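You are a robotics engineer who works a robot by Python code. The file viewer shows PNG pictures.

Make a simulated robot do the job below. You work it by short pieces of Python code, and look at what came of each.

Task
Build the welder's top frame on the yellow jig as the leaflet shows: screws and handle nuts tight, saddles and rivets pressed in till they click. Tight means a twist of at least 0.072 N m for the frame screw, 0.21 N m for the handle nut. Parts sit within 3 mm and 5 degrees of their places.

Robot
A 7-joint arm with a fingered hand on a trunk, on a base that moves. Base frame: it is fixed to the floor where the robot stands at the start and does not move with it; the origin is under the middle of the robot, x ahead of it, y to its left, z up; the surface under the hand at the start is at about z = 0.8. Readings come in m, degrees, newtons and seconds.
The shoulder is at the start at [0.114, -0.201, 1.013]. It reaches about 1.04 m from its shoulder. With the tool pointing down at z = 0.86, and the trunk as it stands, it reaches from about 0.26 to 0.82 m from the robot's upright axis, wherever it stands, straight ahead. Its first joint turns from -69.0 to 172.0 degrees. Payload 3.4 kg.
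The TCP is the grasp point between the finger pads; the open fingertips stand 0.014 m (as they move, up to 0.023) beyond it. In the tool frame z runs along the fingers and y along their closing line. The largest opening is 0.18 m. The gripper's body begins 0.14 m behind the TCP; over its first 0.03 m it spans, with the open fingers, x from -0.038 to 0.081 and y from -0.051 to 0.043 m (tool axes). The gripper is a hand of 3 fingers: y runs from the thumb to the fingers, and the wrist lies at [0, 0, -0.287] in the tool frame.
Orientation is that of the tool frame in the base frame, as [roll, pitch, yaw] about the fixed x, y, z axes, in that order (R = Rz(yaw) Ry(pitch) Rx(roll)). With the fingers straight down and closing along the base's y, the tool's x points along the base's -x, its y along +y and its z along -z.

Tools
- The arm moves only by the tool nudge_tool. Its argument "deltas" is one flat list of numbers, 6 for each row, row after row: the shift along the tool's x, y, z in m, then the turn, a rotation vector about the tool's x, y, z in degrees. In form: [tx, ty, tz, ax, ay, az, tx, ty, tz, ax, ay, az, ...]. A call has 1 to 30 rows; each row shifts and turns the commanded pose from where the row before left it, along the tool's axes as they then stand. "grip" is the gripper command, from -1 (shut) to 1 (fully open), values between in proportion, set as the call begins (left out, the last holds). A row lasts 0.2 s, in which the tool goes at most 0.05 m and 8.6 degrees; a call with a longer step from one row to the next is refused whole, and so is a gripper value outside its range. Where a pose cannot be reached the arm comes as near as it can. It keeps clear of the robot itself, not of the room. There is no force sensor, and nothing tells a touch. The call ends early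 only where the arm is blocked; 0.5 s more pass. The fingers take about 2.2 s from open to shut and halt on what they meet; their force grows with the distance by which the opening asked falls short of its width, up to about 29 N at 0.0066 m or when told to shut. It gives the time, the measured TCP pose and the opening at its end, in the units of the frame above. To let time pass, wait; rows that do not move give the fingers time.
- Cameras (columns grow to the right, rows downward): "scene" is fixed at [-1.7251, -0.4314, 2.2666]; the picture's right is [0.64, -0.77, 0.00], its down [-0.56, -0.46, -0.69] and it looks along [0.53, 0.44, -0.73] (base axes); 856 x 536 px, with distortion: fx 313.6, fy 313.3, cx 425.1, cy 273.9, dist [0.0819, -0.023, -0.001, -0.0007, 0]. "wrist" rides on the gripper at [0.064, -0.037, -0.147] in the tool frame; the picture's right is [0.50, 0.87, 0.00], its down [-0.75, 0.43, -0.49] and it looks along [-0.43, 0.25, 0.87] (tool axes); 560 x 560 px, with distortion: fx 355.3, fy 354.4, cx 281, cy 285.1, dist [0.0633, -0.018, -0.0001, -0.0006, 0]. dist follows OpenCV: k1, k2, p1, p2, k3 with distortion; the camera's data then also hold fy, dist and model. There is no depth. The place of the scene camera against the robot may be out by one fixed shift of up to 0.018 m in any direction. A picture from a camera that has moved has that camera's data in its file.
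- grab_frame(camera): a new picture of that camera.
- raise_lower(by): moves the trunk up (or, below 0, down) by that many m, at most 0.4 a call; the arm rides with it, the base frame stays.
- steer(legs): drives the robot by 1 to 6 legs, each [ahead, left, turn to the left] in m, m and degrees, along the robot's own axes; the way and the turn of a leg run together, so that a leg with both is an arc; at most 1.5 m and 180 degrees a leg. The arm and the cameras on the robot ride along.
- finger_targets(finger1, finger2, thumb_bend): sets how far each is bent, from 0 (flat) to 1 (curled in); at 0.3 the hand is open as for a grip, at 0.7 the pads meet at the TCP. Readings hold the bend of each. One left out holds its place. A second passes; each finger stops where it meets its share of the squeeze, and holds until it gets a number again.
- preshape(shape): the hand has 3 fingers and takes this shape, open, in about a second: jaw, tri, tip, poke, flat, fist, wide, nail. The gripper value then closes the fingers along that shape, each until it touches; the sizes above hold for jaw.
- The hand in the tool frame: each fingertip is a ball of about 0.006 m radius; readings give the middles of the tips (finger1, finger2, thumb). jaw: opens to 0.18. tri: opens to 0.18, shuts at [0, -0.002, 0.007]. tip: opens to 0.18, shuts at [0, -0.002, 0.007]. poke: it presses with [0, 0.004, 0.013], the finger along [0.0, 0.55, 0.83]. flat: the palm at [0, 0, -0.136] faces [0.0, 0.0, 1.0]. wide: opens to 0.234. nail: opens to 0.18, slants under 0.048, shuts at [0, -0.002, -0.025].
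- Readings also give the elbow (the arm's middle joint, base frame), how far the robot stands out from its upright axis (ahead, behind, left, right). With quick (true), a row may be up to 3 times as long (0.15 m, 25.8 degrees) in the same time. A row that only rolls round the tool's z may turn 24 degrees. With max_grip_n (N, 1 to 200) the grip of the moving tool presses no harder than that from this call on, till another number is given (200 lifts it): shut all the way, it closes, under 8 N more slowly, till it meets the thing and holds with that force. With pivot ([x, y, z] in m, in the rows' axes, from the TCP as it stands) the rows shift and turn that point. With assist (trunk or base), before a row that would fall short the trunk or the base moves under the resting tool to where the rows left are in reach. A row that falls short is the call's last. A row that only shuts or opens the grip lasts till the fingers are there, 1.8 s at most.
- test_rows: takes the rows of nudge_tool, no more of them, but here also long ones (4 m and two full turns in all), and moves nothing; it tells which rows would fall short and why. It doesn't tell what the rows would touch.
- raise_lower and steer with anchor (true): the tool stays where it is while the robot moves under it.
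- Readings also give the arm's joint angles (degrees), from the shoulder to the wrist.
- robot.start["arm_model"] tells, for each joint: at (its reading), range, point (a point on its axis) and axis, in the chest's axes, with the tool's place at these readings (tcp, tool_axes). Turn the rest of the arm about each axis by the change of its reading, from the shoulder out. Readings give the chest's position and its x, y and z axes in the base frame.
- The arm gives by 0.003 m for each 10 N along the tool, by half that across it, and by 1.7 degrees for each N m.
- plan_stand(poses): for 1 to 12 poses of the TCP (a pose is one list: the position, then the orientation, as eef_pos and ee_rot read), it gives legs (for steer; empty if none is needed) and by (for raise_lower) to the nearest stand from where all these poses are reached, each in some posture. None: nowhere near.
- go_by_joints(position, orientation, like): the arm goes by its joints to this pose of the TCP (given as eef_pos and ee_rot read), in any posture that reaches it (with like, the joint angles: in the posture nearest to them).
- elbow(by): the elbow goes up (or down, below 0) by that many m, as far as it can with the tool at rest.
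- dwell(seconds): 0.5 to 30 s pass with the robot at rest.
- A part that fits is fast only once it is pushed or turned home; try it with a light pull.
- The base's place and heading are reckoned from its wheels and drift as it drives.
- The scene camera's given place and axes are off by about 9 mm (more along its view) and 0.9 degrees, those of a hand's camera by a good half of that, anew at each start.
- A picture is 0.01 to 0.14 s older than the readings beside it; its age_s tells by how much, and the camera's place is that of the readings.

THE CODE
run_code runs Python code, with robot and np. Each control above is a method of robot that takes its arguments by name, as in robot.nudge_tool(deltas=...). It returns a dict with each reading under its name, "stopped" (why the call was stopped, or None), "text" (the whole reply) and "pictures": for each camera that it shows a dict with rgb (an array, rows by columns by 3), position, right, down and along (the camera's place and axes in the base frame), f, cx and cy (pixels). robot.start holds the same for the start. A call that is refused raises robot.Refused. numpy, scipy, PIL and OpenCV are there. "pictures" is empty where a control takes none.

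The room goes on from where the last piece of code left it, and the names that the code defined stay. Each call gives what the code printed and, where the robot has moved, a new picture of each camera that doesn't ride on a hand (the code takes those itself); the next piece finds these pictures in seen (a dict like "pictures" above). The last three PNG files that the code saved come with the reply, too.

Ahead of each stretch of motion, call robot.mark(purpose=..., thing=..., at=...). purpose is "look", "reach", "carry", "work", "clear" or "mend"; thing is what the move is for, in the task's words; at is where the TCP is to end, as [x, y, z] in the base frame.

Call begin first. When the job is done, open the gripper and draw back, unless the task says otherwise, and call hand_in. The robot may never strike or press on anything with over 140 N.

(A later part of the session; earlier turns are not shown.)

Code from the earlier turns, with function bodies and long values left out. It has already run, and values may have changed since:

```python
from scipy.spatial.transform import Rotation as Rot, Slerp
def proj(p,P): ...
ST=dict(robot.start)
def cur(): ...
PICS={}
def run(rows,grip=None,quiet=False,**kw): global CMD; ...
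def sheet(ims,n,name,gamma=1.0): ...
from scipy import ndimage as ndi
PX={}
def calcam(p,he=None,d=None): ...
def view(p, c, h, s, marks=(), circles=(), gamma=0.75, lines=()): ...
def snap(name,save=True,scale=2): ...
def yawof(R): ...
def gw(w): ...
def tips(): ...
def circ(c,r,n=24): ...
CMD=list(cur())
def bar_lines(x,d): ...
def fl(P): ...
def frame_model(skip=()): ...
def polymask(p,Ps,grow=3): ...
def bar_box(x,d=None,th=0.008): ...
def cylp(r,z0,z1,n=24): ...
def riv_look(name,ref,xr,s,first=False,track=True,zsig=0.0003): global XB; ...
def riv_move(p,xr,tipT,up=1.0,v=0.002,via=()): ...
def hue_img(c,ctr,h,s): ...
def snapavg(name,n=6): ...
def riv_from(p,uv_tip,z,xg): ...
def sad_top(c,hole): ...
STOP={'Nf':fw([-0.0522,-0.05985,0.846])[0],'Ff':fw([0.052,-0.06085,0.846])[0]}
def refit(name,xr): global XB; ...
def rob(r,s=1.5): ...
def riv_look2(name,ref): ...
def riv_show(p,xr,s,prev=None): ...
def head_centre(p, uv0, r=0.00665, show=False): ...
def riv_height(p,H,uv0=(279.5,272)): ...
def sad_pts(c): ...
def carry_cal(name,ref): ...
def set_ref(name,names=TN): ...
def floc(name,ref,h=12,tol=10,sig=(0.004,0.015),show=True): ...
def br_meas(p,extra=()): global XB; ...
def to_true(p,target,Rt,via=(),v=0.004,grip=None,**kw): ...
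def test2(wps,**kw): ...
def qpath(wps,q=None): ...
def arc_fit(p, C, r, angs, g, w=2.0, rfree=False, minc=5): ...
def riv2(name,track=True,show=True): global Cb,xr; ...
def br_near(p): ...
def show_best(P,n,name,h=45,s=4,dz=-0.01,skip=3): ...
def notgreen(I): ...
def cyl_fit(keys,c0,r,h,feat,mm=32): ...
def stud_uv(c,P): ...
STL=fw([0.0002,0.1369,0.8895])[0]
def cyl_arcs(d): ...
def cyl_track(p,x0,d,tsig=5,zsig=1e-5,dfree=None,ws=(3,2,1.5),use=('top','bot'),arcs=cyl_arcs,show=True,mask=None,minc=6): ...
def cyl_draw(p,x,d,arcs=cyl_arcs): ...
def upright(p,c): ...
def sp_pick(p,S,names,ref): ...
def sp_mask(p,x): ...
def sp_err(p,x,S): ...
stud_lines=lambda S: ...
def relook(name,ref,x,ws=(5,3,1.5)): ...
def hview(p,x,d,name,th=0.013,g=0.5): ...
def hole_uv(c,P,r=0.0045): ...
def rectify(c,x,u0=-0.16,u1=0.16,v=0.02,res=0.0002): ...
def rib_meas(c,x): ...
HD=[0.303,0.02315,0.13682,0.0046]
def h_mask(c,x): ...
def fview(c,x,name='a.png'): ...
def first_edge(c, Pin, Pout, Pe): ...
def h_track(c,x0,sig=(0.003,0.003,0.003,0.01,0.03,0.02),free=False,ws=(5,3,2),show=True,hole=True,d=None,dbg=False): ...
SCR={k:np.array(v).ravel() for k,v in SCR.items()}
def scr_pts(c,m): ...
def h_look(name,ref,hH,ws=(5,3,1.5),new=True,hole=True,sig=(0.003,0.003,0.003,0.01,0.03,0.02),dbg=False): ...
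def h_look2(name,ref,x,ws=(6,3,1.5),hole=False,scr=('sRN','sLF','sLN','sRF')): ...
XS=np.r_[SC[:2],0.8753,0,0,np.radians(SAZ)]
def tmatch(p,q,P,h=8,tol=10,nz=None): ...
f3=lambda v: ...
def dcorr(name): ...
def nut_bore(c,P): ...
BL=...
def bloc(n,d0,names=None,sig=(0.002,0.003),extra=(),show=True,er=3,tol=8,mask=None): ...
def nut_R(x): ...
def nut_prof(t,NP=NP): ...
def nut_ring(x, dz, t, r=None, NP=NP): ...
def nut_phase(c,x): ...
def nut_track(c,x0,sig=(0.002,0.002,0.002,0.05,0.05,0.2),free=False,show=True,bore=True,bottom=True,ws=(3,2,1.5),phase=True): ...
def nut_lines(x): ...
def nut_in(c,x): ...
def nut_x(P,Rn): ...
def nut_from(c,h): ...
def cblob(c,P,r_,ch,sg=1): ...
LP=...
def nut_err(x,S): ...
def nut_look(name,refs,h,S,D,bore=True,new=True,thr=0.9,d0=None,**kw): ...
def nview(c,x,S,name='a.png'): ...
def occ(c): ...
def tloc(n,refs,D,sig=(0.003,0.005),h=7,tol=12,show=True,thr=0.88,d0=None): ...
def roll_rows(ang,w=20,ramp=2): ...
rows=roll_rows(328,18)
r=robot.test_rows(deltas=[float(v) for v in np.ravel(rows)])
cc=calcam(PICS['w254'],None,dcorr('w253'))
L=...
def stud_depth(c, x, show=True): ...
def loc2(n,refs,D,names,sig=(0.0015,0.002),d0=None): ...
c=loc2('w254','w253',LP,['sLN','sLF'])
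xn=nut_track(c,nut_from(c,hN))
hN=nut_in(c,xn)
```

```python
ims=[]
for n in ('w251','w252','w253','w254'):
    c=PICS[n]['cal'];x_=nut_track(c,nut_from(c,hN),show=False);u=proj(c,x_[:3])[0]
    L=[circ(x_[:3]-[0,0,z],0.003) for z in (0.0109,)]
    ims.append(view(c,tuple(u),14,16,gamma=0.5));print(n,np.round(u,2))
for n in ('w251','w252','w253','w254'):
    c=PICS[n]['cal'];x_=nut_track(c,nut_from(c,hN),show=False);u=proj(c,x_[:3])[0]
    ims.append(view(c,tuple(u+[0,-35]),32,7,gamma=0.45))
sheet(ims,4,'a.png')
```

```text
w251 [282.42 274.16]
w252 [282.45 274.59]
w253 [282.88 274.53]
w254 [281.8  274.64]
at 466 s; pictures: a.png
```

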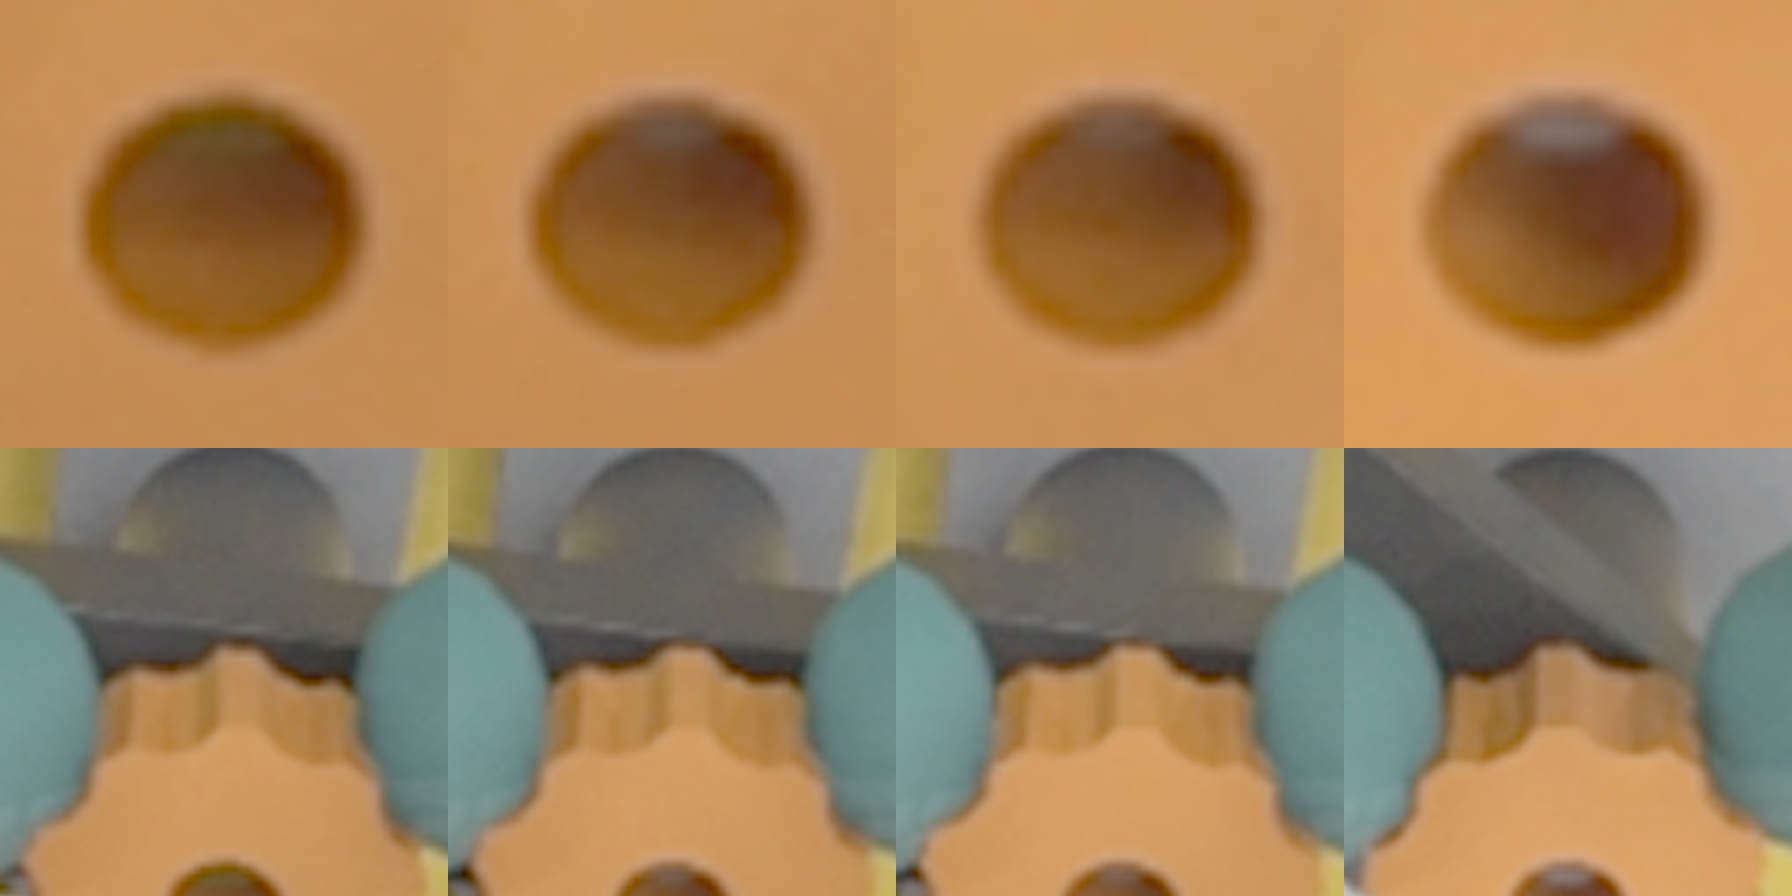

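```python
run([[0]*6],grip=gw(0.039),quiet=True)
rows=[[0,0,-0.001,0,0,-7]]+roll_rows(-321,23,1)
run(rows);tips()
snap('w255',False);c=tloc('w255','w253',LP)
x_=nut_track(c,np.r_[STL[:2],0.900,0,0,0],sig=(0.002,0.002,0.002,0.05,0.05,0.5));nut_err(x_,STL);stud_depth(c,x_);print((c['pose'][0]-STL)*1000,yawof(c['pose'][1]))
def nut_z(c,x,S):
    u=proj(c,x[:3])[0];zs=np.arange(0.89,0.905,0.00002);d=[np.linalg.norm(proj(c,np.r_[S[:2],z])[0]-u) for z in zs];k=int(np.argmin(d));return round(float(zs[k]),5),round(float(d[k]),2)
for n in ('w252','w253','w255'):
    c_=PICS[n]['cal'];print(n,nut_z(c_,nut_track(c_,x_,show=False),STL))
nview(c,x_,STL)
```

```text
t 471.3 pos [0.4663, 0.2773, 0.9002] rot [-179.8, 0.1, 164.1] w 0.0405 q [122.7, 32.7, -75.4, 118.0, -69.3, 103.8, -164.9] stop None
   meas-cmd mm [-0.4  0.5 -2.2] deg [-0.22 -0.04  0.1 ]
   tips [[21.6, 12.9, 8.3], [-22.2, 13.4, 6.5], [-0.2, -26.1, 7.1]] bend [0.61, 0.62, 0.61] w 0.0405
w255 pose [0.4677 0.2779 0.9016] yaw -15.94 tilt [ 0.02 -0.4 ] | meas-cmd [ 1.   1.1 -0.8] [-0.4  -0.02  0.06]
  tloc w255 [ 0.35  1.78 -1.44 -0.12  0.09 -0.02] true-cmd [ 1.4  2.9 -2.3] {'sLN': 0.2, 'C1': 0.1, 'C2': 0.2, 'LHN': 0.0, 'cLN': 0.1, 'pLN': 0.3, 'tNd': 0.5, 'T3': 0.3, 'J2': 0.2, 'J1': 0.1}
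  nut top [0.4683 0.28   0.8991] tilt [0.61 0.3 ] spin 13.4 | in hand [-0.14  0.35  1.1 ] [-0.58 -0.05] {'top': (156, 0.47), 'bore': (32, 0.08), 'bot': (40, 0.15)} 
  nut bottom - stud top [-0.   -0.01 -9.73] tilt [0.61 0.3 ]
  stud tip 10.60 mm under the top step 9.4
[-0.0215 -0.2028 10.6703] -15.961333972654558
w252 (0.90038, 0.06)
w253 (0.90046, 0.12)
w255 (0.89948, 0.08)
at 471 s; pictures: scene, a.png
```

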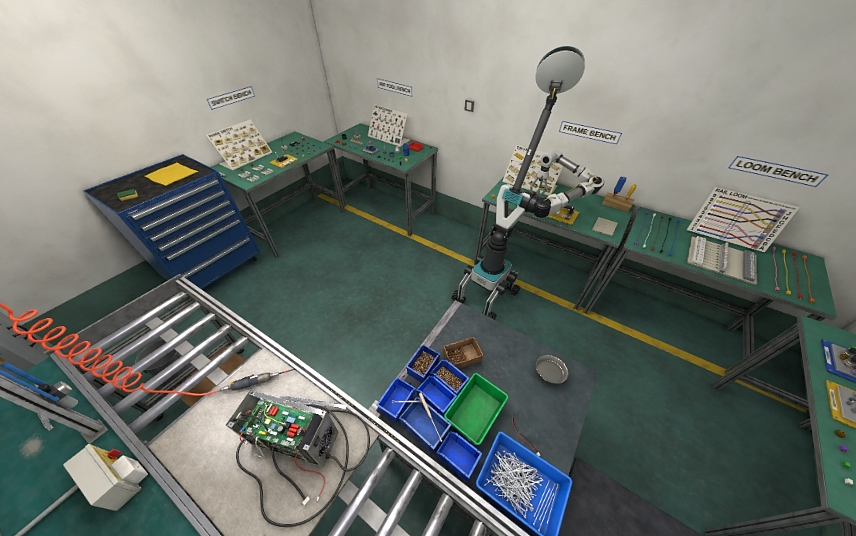

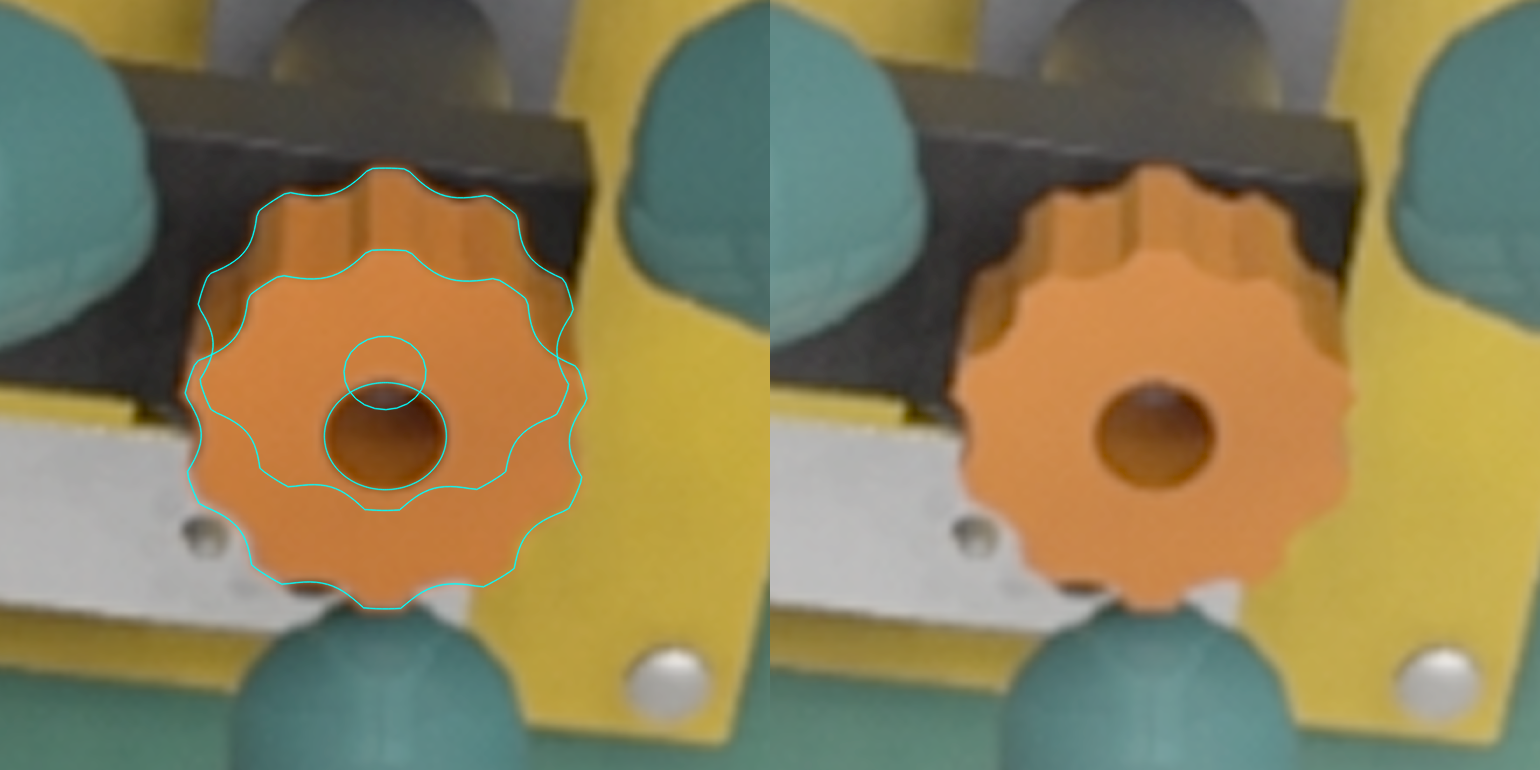

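```python
def twist(ST_=None):
    t=np.array(ST['fingertips'])*1000;az=np.degrees(np.arctan2(t[:,1],t[:,0]))-[30,150,-90];r=np.hypot(t[:,0],t[:,1])
    return np.round(az,1),np.round(r,1)
def lag():
    return round(float(np.degrees(Rot.from_matrix(cur()[1]@CMD[1].T).as_rotvec()[2])),2)
def fwd(ang=335,dz=0.0016,F=7,w=20):
    run([[0]*6],grip=gw(0.015),max_grip_n=F,quiet=True)
    rows=[[0,0,dz,0,0,7]]+roll_rows(ang-7,w,1);rows[-1][5]-=3;rows.append([0,0,0,0,0,3])
    r=run(rows,quiet=True);print('  fwd: lag',lag(),'finger twist,r',twist(),'z',ST['eef_pos'][2],'cmd %.4f'%CMD[0][2],'j',ST['joint angles'],r['stopped'])
def back(ang=335,dz=-0.0005):
    run([[0]*6],grip=gw(0.039),quiet=True)
    r=run([[0,0,dz,0,0,-7]]+roll_rows(-ang+7,23.5,1),quiet=True);print('  back:',ST['eef_pos'],ST['joint angles'],r['stopped'])
def nut_check(name,ref,S,z0,D):
    snap(name,False);c=tloc(name,ref,D)
    x_=nut_track(c,np.r_[S[:2],z0,0,0,0],sig=(0.002,0.002,0.002,0.05,0.05,0.5));nut_err(x_,S);stud_depth(c,x_);print('  hand-stud',np.round((c['pose'][0]-S)*1000,2),'yaw %.2f'%yawof(c['pose'][1]),'nut z on axis',nut_z(c,x_,S));return c,x_
fwd();snap('w256',False);back()
c,x_=nut_check('w257','w255',STL,0.8985,LP);nview(c,x_,STL)
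```

```text
fwd: lag -0.0 finger twist,r (array([-0.1, -0.5,  1.5]), array([17.9, 18.9, 18.5])) z 0.8999 cmd 0.9008 j [155.9, 33.3, -113.7, 119.5, -53.8, 77.5, 154.7] None
w256 pose [0.4665 0.279  0.8988] yaw 9.02 tilt [-0.18 -0.16] | meas-cmd [-0.2  2.3 -2. ] [-0.16  0.18  0.02]
  back: [0.4681, 0.2774, 0.9008] [122.5, 33.0, -75.8, 118.0, -69.4, 103.3, -165.2] None
w257 pose [0.4677 0.2774 0.9003] yaw -15.97 tilt [-0.21 -0.16] | meas-cmd [ 0.9  0.6 -1. ] [-0.16  0.21  0.03]
  tloc w257 [ 1.1   2.39 -1.14 -0.01  0.1  -0.1 ] true-cmd [ 2.   3.  -2.2] {'sLN': 0.0, 'C1': 0.0, 'C2': 0.2, 'LHN': 0.1, 'cLN': 0.1, 'pLN': 0.1, 'tNd': 0.1, 'T3': 0.1, 'J2': 0.1, 'J1': 0.1}
  nut top [0.4684 0.2799 0.8977] tilt [ 0.3  -0.02] spin 6.7 | in hand [0.41 0.08 1.47] [-0.04 -0.18] {'top': (158, 0.33), 'bore': (32, 0.1), 'bot': (40, 0.17)} 
  nut bottom - stud top [  0.17   0.08 -11.11] tilt [ 0.3  -0.02]
  stud tip 9.80 mm under the top step 10.6
  hand-stud [ 0.66 -0.11  9.66] yaw -16.07 nut z on axis (0.89824, 0.01)
at 482 s; pictures: scene, a.png
```

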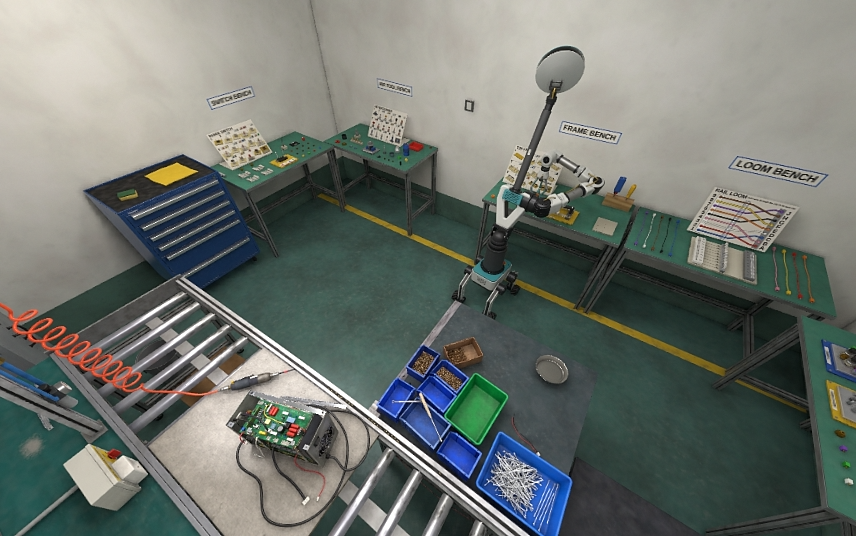

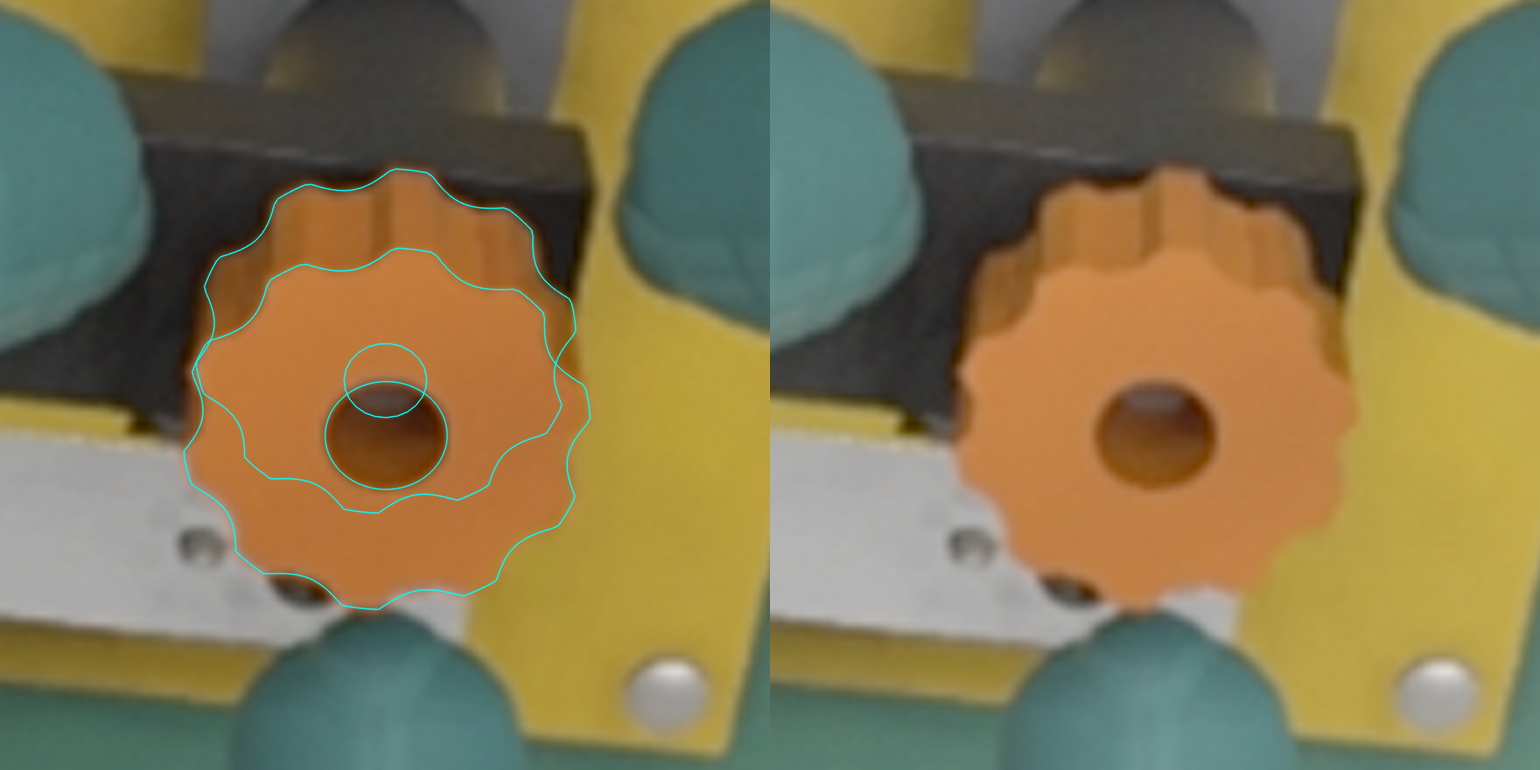

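```python
def phase_in_hand(name,ref,S,z0):
    c=carry_cal(name,ref);x_=nut_track(c,np.r_[S[:2],z0,0,0,0],sig=(0.003,0.003,0.002,0.05,0.05,0.5),show=False);print('  ',name,'spin mod 36: %.1f'%(np.degrees(x_[5])%36),'yaw %.2f'%yawof(c['pose'][1]),'cmd %.2f'%yawof(PICS[name]['cmd'][1]));stud_depth(c,x_);return c,x_
phase_in_hand('w256','w254',STL,0.898)
fwd();snap('w258',False);c,x_=phase_in_hand('w258','w254',STL,0.897);print('expected',(6.7-335+4.3)%36)
```

```text
w256 spin mod 36: 6.5 yaw 9.01 cmd 9.00
  stud tip 9.80 mm under the top step 19.1
  fwd: lag -0.2 finger twist,r (array([0.6, 2.8, 1.7]), array([17.9, 16.9, 17.2])) z 0.8982 cmd 0.8997 j [156.3, 33.2, -114.3, 119.5, -53.6, 77.2, 154.5] None
w258 pose [0.4683 0.2786 0.8992] yaw 8.94 tilt [-0.17 -0.28] | meas-cmd [ 1.6  1.8 -0.5] [-0.28  0.17 -0.06]
   w258 spin mod 36: 34.0 yaw 8.93 cmd 9.00
  stud tip 8.60 mm under the top step 21.0
expected 0.0
at 488 s; pictures: scene
```

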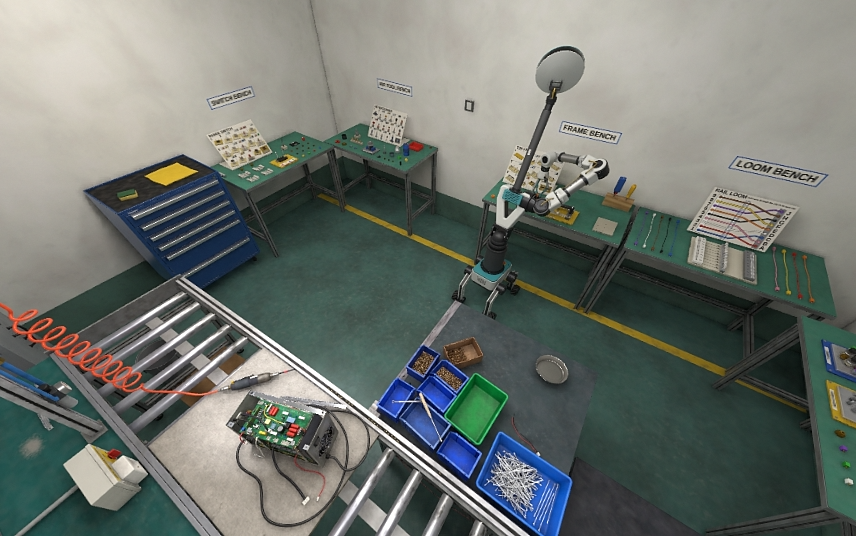

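```python
back(dz=-0.0003)
c,x_=nut_check('w259','w257',STL,0.897,LP);s0=np.degrees(x_[5])%36
fwd();snap('w260',False);c,x_=phase_in_hand('w260','w254',STL,0.896);print('expected',(s0-335+3)%36)
sheet([view(c,(281,250),60,7,gamma=0.6),view(PICS['w258']['cal'],(281,250),60,7,gamma=0.6)],2,'a.png')
```

```text
back: [0.4672, 0.2772, 0.8986] [120.1, 32.3, -73.2, 118.1, -70.7, 105.3, -164.3] None
w259 pose [0.4686 0.2777 0.8998] yaw -16.03 tilt [ 0.07 -0.06] | meas-cmd [ 1.9  1.  -0.3] [-0.06 -0.07 -0.03]
  tloc w259 [ 1.58  2.23 -2.26 -0.29  0.36 -0.02] true-cmd [ 3.4  3.2 -2.5] {'sLN': 0.4, 'C1': 0.0, 'C2': 0.6, 'LHN': 0.2, 'cLN': 0.4, 'pLN': 0.5, 'T3': 0.4, 'J2': 0.3, 'J1': 0.1}
  nut top [0.4686 0.28   0.8964] tilt [0.59 0.28] spin -2.2 | in hand [ 1.55 -0.38  1.12] [-0.31  0.01] {'top': (153, 0.34), 'bore': (32, 0.11), 'bot': (40, 0.18)} 
  nut bottom - stud top [  0.27   0.06 -12.38] tilt [0.59 0.28]
  stud tip 8.80 mm under the top step 11.4
  hand-stud [2.07 0.1  8.03] yaw -16.06 nut z on axis (0.89738, 0.06)
  fwd: lag 0.1 finger twist,r (array([ 2.6, -1.1, -1.6]), array([19.5, 17. , 17.8])) z 0.8964 cmd 0.8984 j [155.5, 33.3, -113.1, 119.6, -54.2, 77.8, 155.1] None
w260 pose [0.4668 0.2778 0.897 ] yaw 9.15 tilt [-0.06 -0.43] | meas-cmd [ 0.   1.  -1.4] [-0.43  0.06  0.15]
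   w260 spin mod 36: 27.4 yaw 9.14 cmd 9.00
  stud tip 7.30 mm under the top step 20.9
expected 25.80536273835878
at 499 s; pictures: scene, a.png
```

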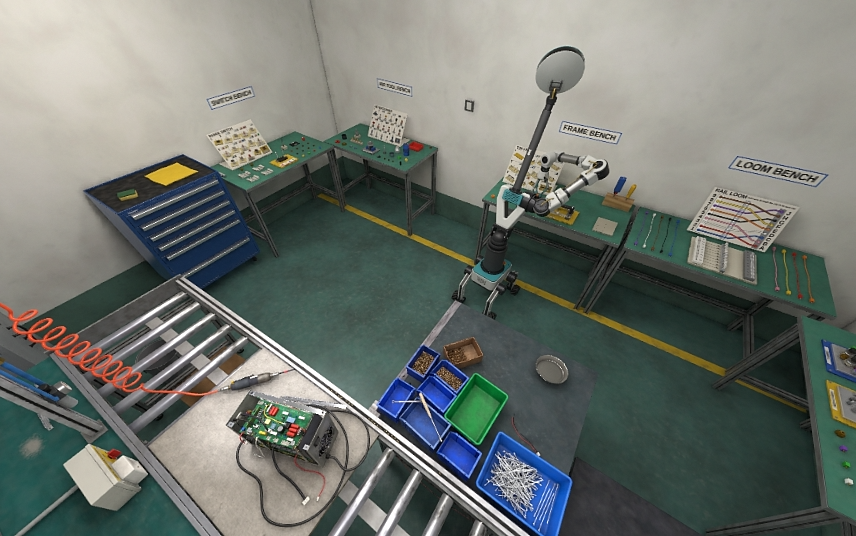

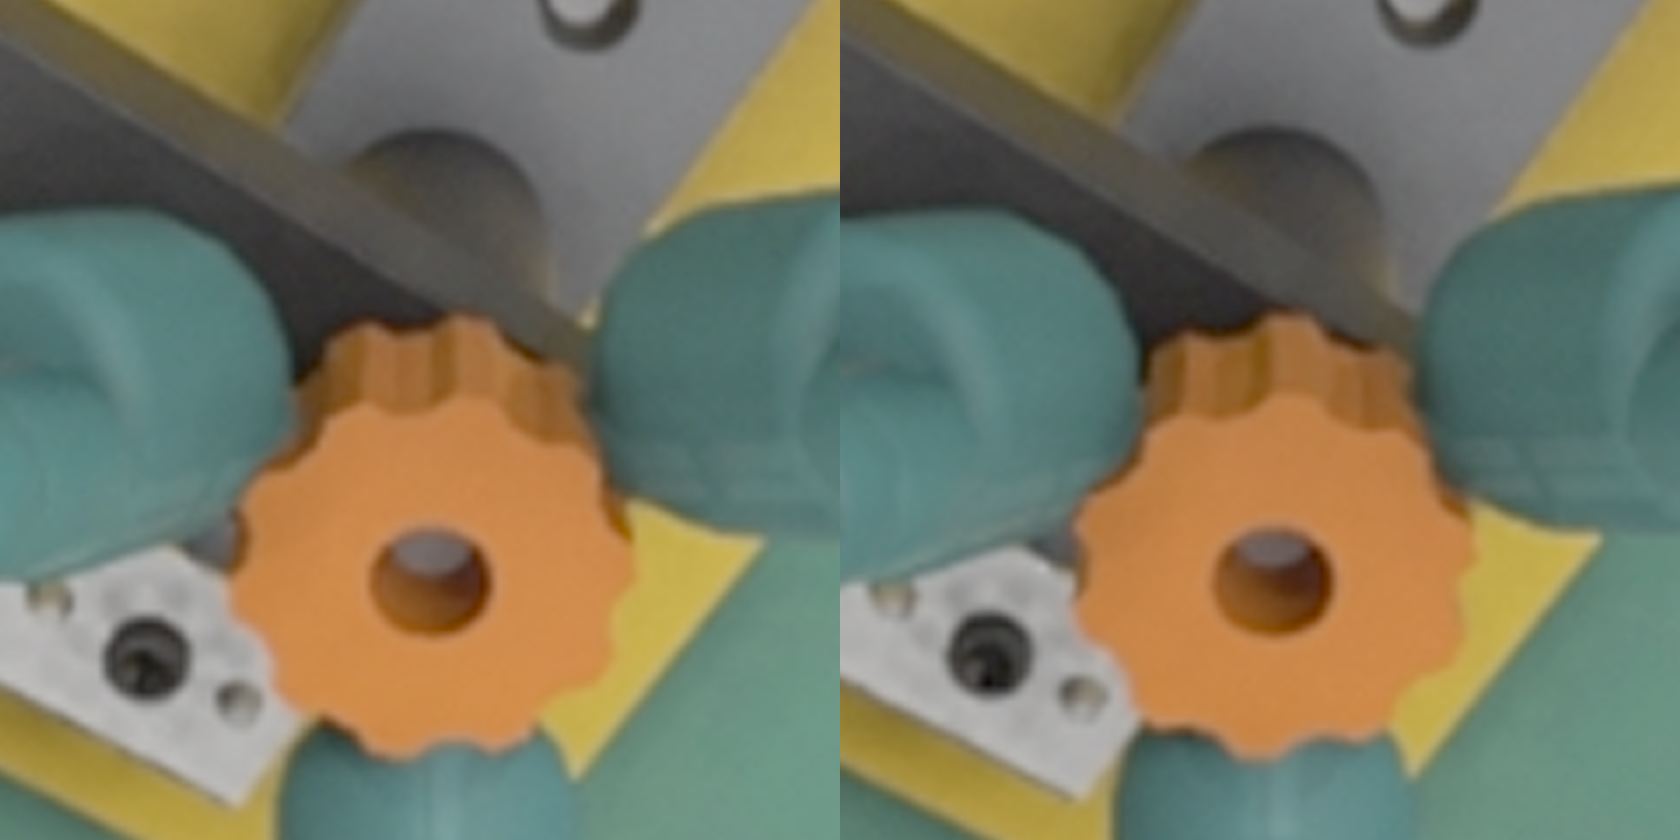

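```python
back(dz=-0.0006)
c,x_=nut_check('w261','w257',STL,0.896,LP);s0=np.degrees(x_[5])%36;y0=yawof(CMD[1])
fwd(140,dz=0.001,F=10,w=16);snap('w262',False);c,x_=phase_in_hand('w262','w261',STL,0.8955);print('expected',(s0-140+3)%36)
sheet([view(c,(281,250),60,7,gamma=0.6),view(c,(280,280),280,1.5,gamma=0.7)],2,'a.png')
```

```text
back: [0.4672, 0.2775, 0.8984] [123.2, 32.8, -75.9, 118.2, -69.3, 103.2, -165.0] None
w261 pose [0.4688 0.2781 0.8982] yaw -15.88 tilt [ 0.14 -0.3 ] | meas-cmd [ 2.1  1.4 -0.8] [-0.3  -0.14  0.12]
  tloc w261 [ 0.51  2.26 -0.86 -0.25  0.24 -0.04] true-cmd [ 2.6  3.6 -1.7] {'sLN': 0.3, 'C1': 0.1, 'C2': 0.6, 'LHN': 0.1, 'cLN': 0.5, 'pLN': 0.4, 'tNd': 0.2, 'T3': 0.4, 'J2': 0.3, 'J1': 0.1}
  nut top [0.4684 0.2802 0.8953] tilt [0.37 0.87] spin -9.1 | in hand [ 0.82 -0.45  2.01] [-0.16  0.39] {'top': (150, 0.45), 'bore': (32, 0.11), 'bot': (40, 0.21)} 
  nut bottom - stud top [  0.18  -0.01 -13.47] tilt [0.37 0.87]
  stud tip 7.30 mm under the top step 10.8
  hand-stud [1.22 0.51 7.83] yaw -15.92 nut z on axis (0.89604, 0.41)
  fwd: lag 0.4 finger twist,r (array([-1.8, -3.5,  0. ]), array([17.1, 17.4, 17.3])) z 0.896 cmd 0.8980 j [138.8, 35.4, -94.1, 119.0, -62.8, 90.0, -31.6] None
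w262 pose [0.4661 0.2768 0.8976] yaw 204.28 tilt [0.1  0.43] | meas-cmd [-0.7  0.  -0.5] [ 0.43 -0.1   0.28]
   w262 spin mod 36: 35.5 yaw 204.23 cmd 204.00
  stud tip 6.70 mm under the top step 45.5
expected 33.8781448641337
at 507 s; pictures: scene, a.png
```

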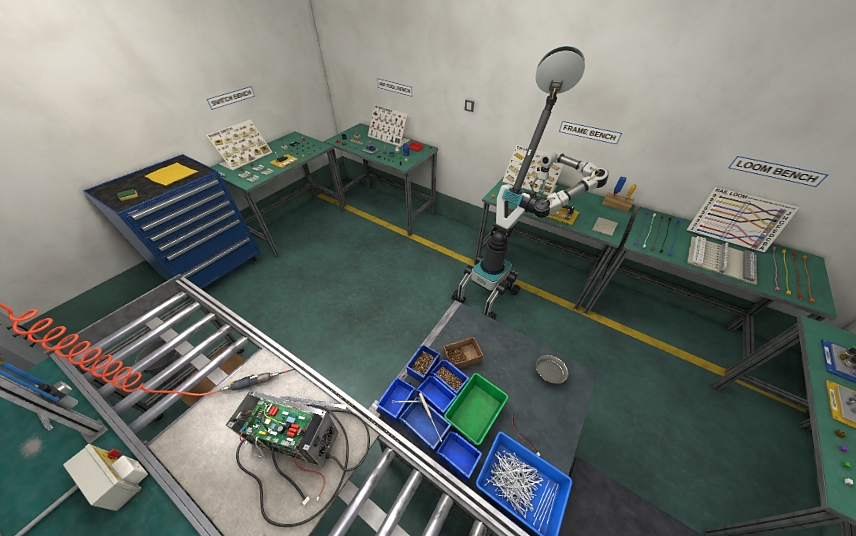

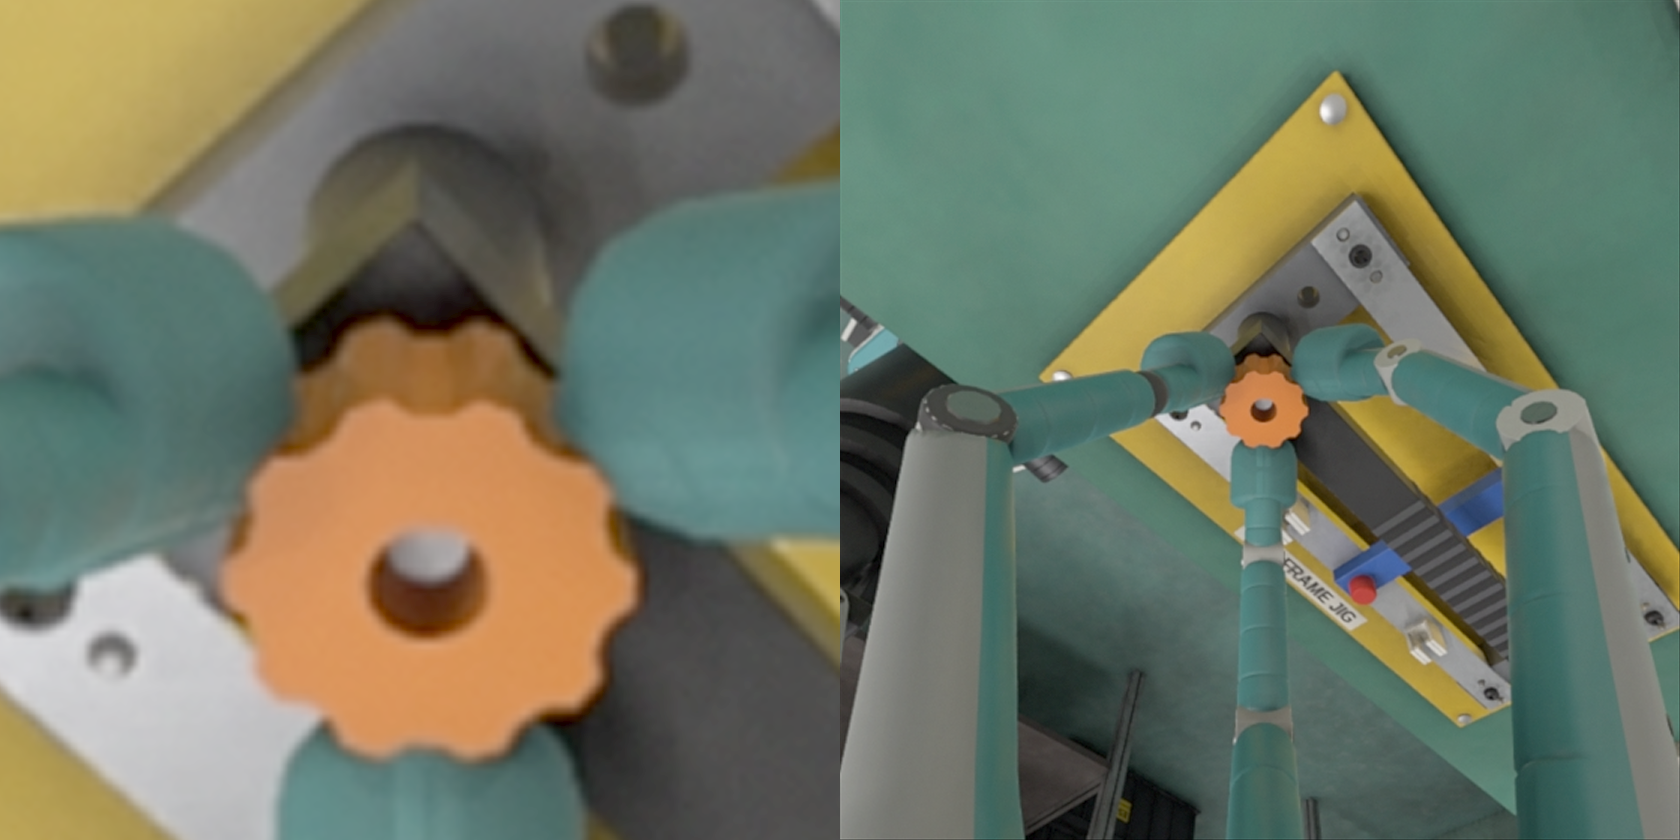

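```python
c=loc2('w262','w261',LP,['sLF','sRN','sRF','LHF'],sig=(0.002,0.003))
AP={**LP,'sRN':SCR['sRN'],'sRF':SCR['sRF'],'C3':PX['C3'],'C4':PX['C4'],'tNf':STOP['Nf'],'tFf':STOP['Ff'],'T1':f3([-90,-48,809]),'T1b':f3([-90,-20,809]),'RHN':BL['RHN'][0],'RHF':BL['RHF'][0],'cRN':f3([-62,-154,828.4]),'cRF':f3([62,-154,828.4]),'pRN':f3([-52.3,-126,828.4]),'pRF':f3([52.1,-126,828.4]),'J3':f3([84,-188,809]),'J4':f3([-99,-188,809])}
def tight_look(name,ref,S,z0,new=True):
    if new: snap(name,False)
    c=tloc(name,ref,AP,thr=0.9,show=False,sig=(0.002,0.004));x_=nut_track(c,np.r_[S[:2],z0,0,0,0],sig=(0.003,0.003,0.002,0.05,0.05,0.5),show=False)
    y=yawof(c['pose'][1]);yc=yawof(PICS[name]['cmd'][1]);yr=yawof(PICS[name]['pose'][1])
    print('  ',name,'nut spin %.1f'%(np.degrees(x_[5])%36),'| hand yaw %.2f cmd %.2f lag(cam) %.2f lag(enc) %.2f %.2f'%(y,yc,(y-yc+180)%360-180,(yr-yc+180)%360-180,lag()),'| fingers',twist(),'hand-stud',np.round((c['pose'][0]-S)*1000,1),'nut',np.round((x_[:3]-S)*1000,1));stud_depth(c,x_);return c,x_
tight_look('w262','w262',STL,0.8955,new=False)
run(roll_rows(24,8,1),quiet=True)
c,x_=tight_look('w263','w262',STL,0.8955)
sheet([view(c,(281,250),60,7,gamma=0.6),view(PICS['w262']['cal'],(281,250),60,7,gamma=0.6)],2,'a.png')
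```

```text
bloc w262 [ 1.62  1.81 -4.23 -0.52  0.3  -0.12] true-cmd [ 1.   1.8 -4.7] {'LHF': 0.2, 'sRN': 0.9, 'sLF': 0.7, 'C1': 0.6, 'C4': 0.5}
   w262 nut spin 35.4 | hand yaw 204.16 cmd 204.00 lag(cam) 0.16 lag(enc) 0.28 0.40 | fingers (array([-1.8, -3.5,  0. ]), array([17.1, 17.4, 17.3])) hand-stud [-0.4 -1.3  3.9] nut [ 0.1 -0.5  3.7]
  stud tip 6.60 mm under the top step 45.8
w263 pose [0.4649 0.2776 0.897 ] yaw 180.06 tilt [0.03 0.11] | meas-cmd [-1.8  0.8 -1. ] [ 0.11 -0.03  0.06]
   w263 nut spin 13.9 | hand yaw 180.05 cmd 180.00 lag(cam) 0.05 lag(enc) 0.06 0.10 | fingers (array([-2. ,  1.4,  0. ]), array([18.1, 16.7, 17.3])) hand-stud [-1.1 -0.2  3.7] nut [-0.5  0.1  3.6]
  stud tip 6.70 mm under the top step 47.9
at 509 s; pictures: scene, a.png
```

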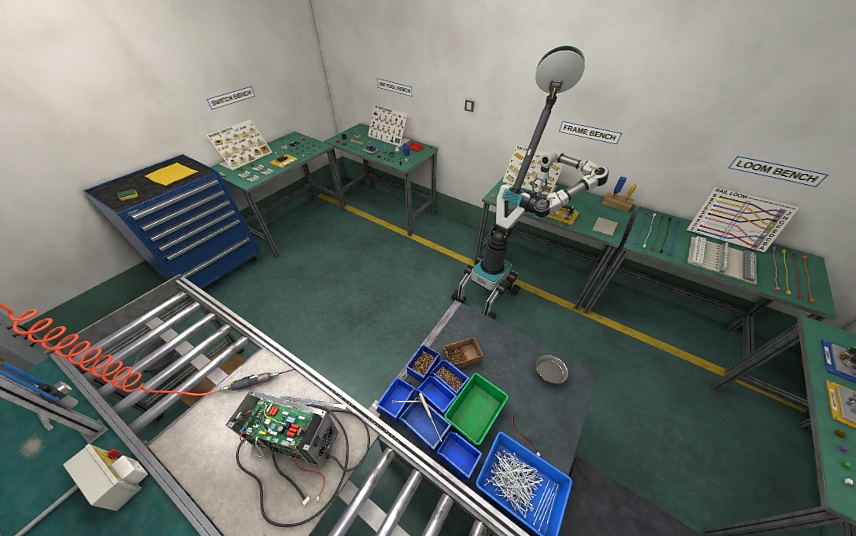

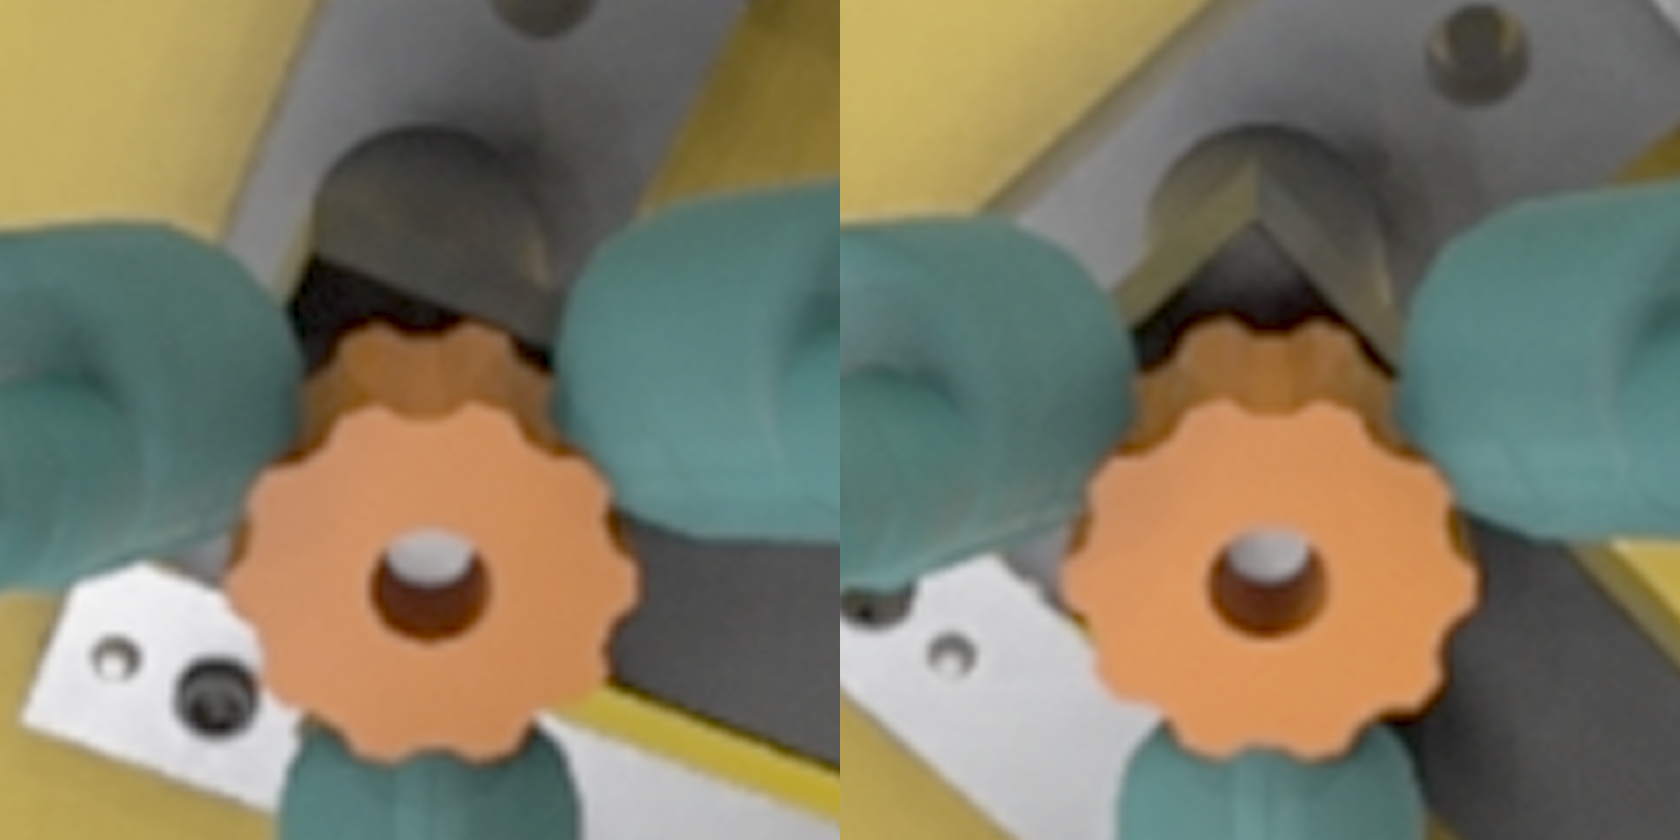

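```python
run(roll_rows(30,8,1),quiet=True)
c,x_=tight_look('w264',['w263','w262'],STL,0.8935)
sheet([view(c,(281,250),60,7,gamma=0.6),view(c,(280,280),280,1.5,gamma=0.7)],2,'a.png')
```

```text
w264 pose [0.4671 0.2769 0.8974] yaw 150.57 tilt [ 0.12 -0.03] | meas-cmd [ 0.4  0.2 -0.7] [-0.03 -0.12  0.57]
   w264 nut spin 26.9 | hand yaw 150.67 cmd 150.00 lag(cam) 0.67 lag(enc) 0.57 0.60 | fingers (array([-4.8, -4.8,  0. ]), array([16.9, 17.2, 17.3])) hand-stud [-1.6  1.2  4.3] nut [-0.8  0.7  4.1]
  stud tip 6.70 mm under the top step 56.3
at 510 s; pictures: scene, a.png
```

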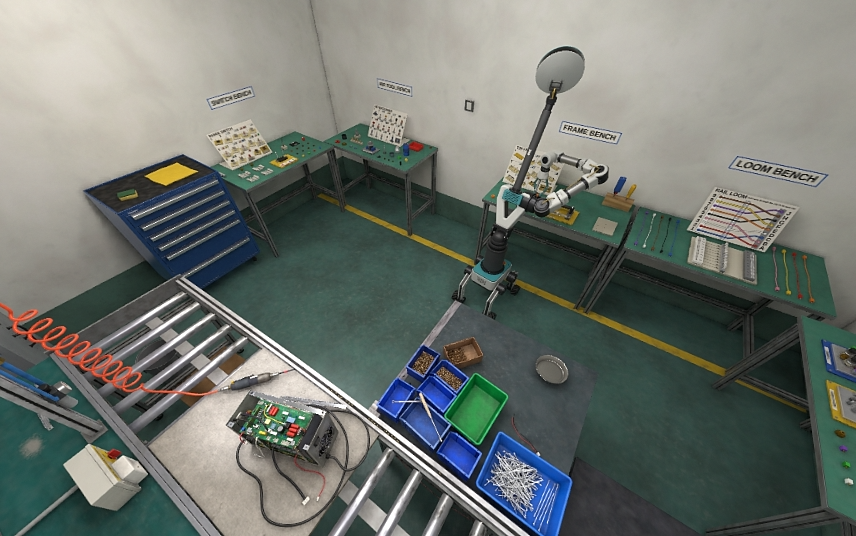

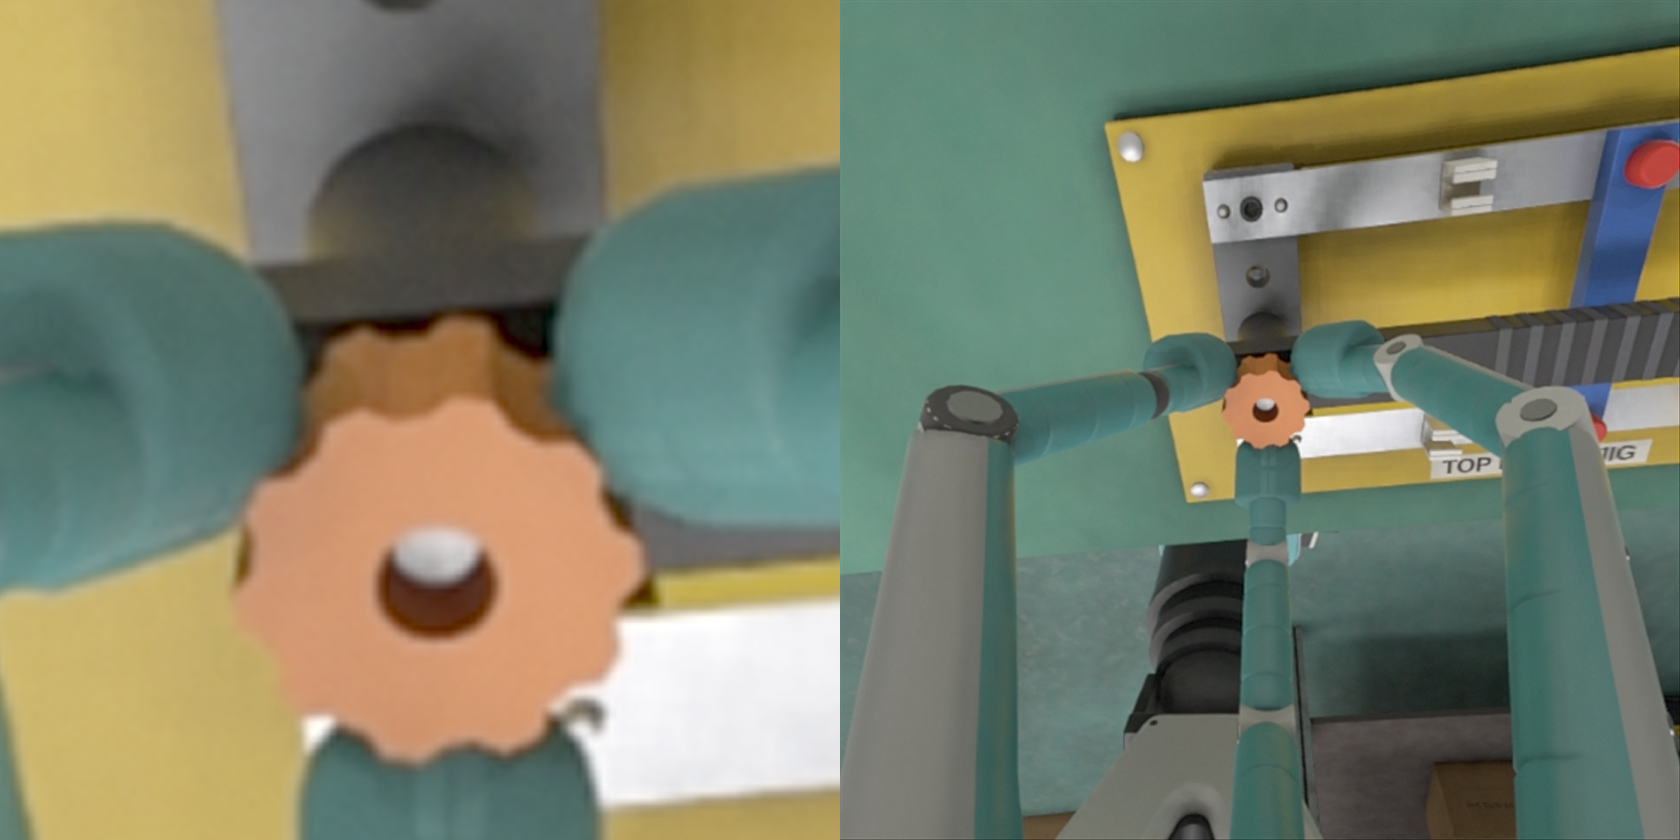

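```python
run(roll_rows(14,4,1),quiet=True,grip=gw(0.012),max_grip_n=13)
c,x_=tight_look('w265',['w264'],STL,0.8935)
sheet([view(c,(281,250),60,7,gamma=0.6),view(c,(280,280),280,1.5,gamma=0.7)],2,'a.png')
```

```text
w265 pose [0.466  0.2776 0.8959] yaw 136.72 tilt [ 0.05 -0.12] | meas-cmd [-0.7  0.8 -2.1] [-0.12 -0.05  0.72]
   w265 nut spin 13.7 | hand yaw 136.70 cmd 136.00 lag(cam) 0.70 lag(enc) 0.72 0.80 | fingers (array([-4.8, -1.1,  0. ]), array([16.9, 16.5, 17.3])) hand-stud [-1.7  1.4  2.3] nut [-1.2  0.9  1.9]
  stud tip 6.70 mm under the top step 62.7
at 512 s; pictures: scene, a.png
```

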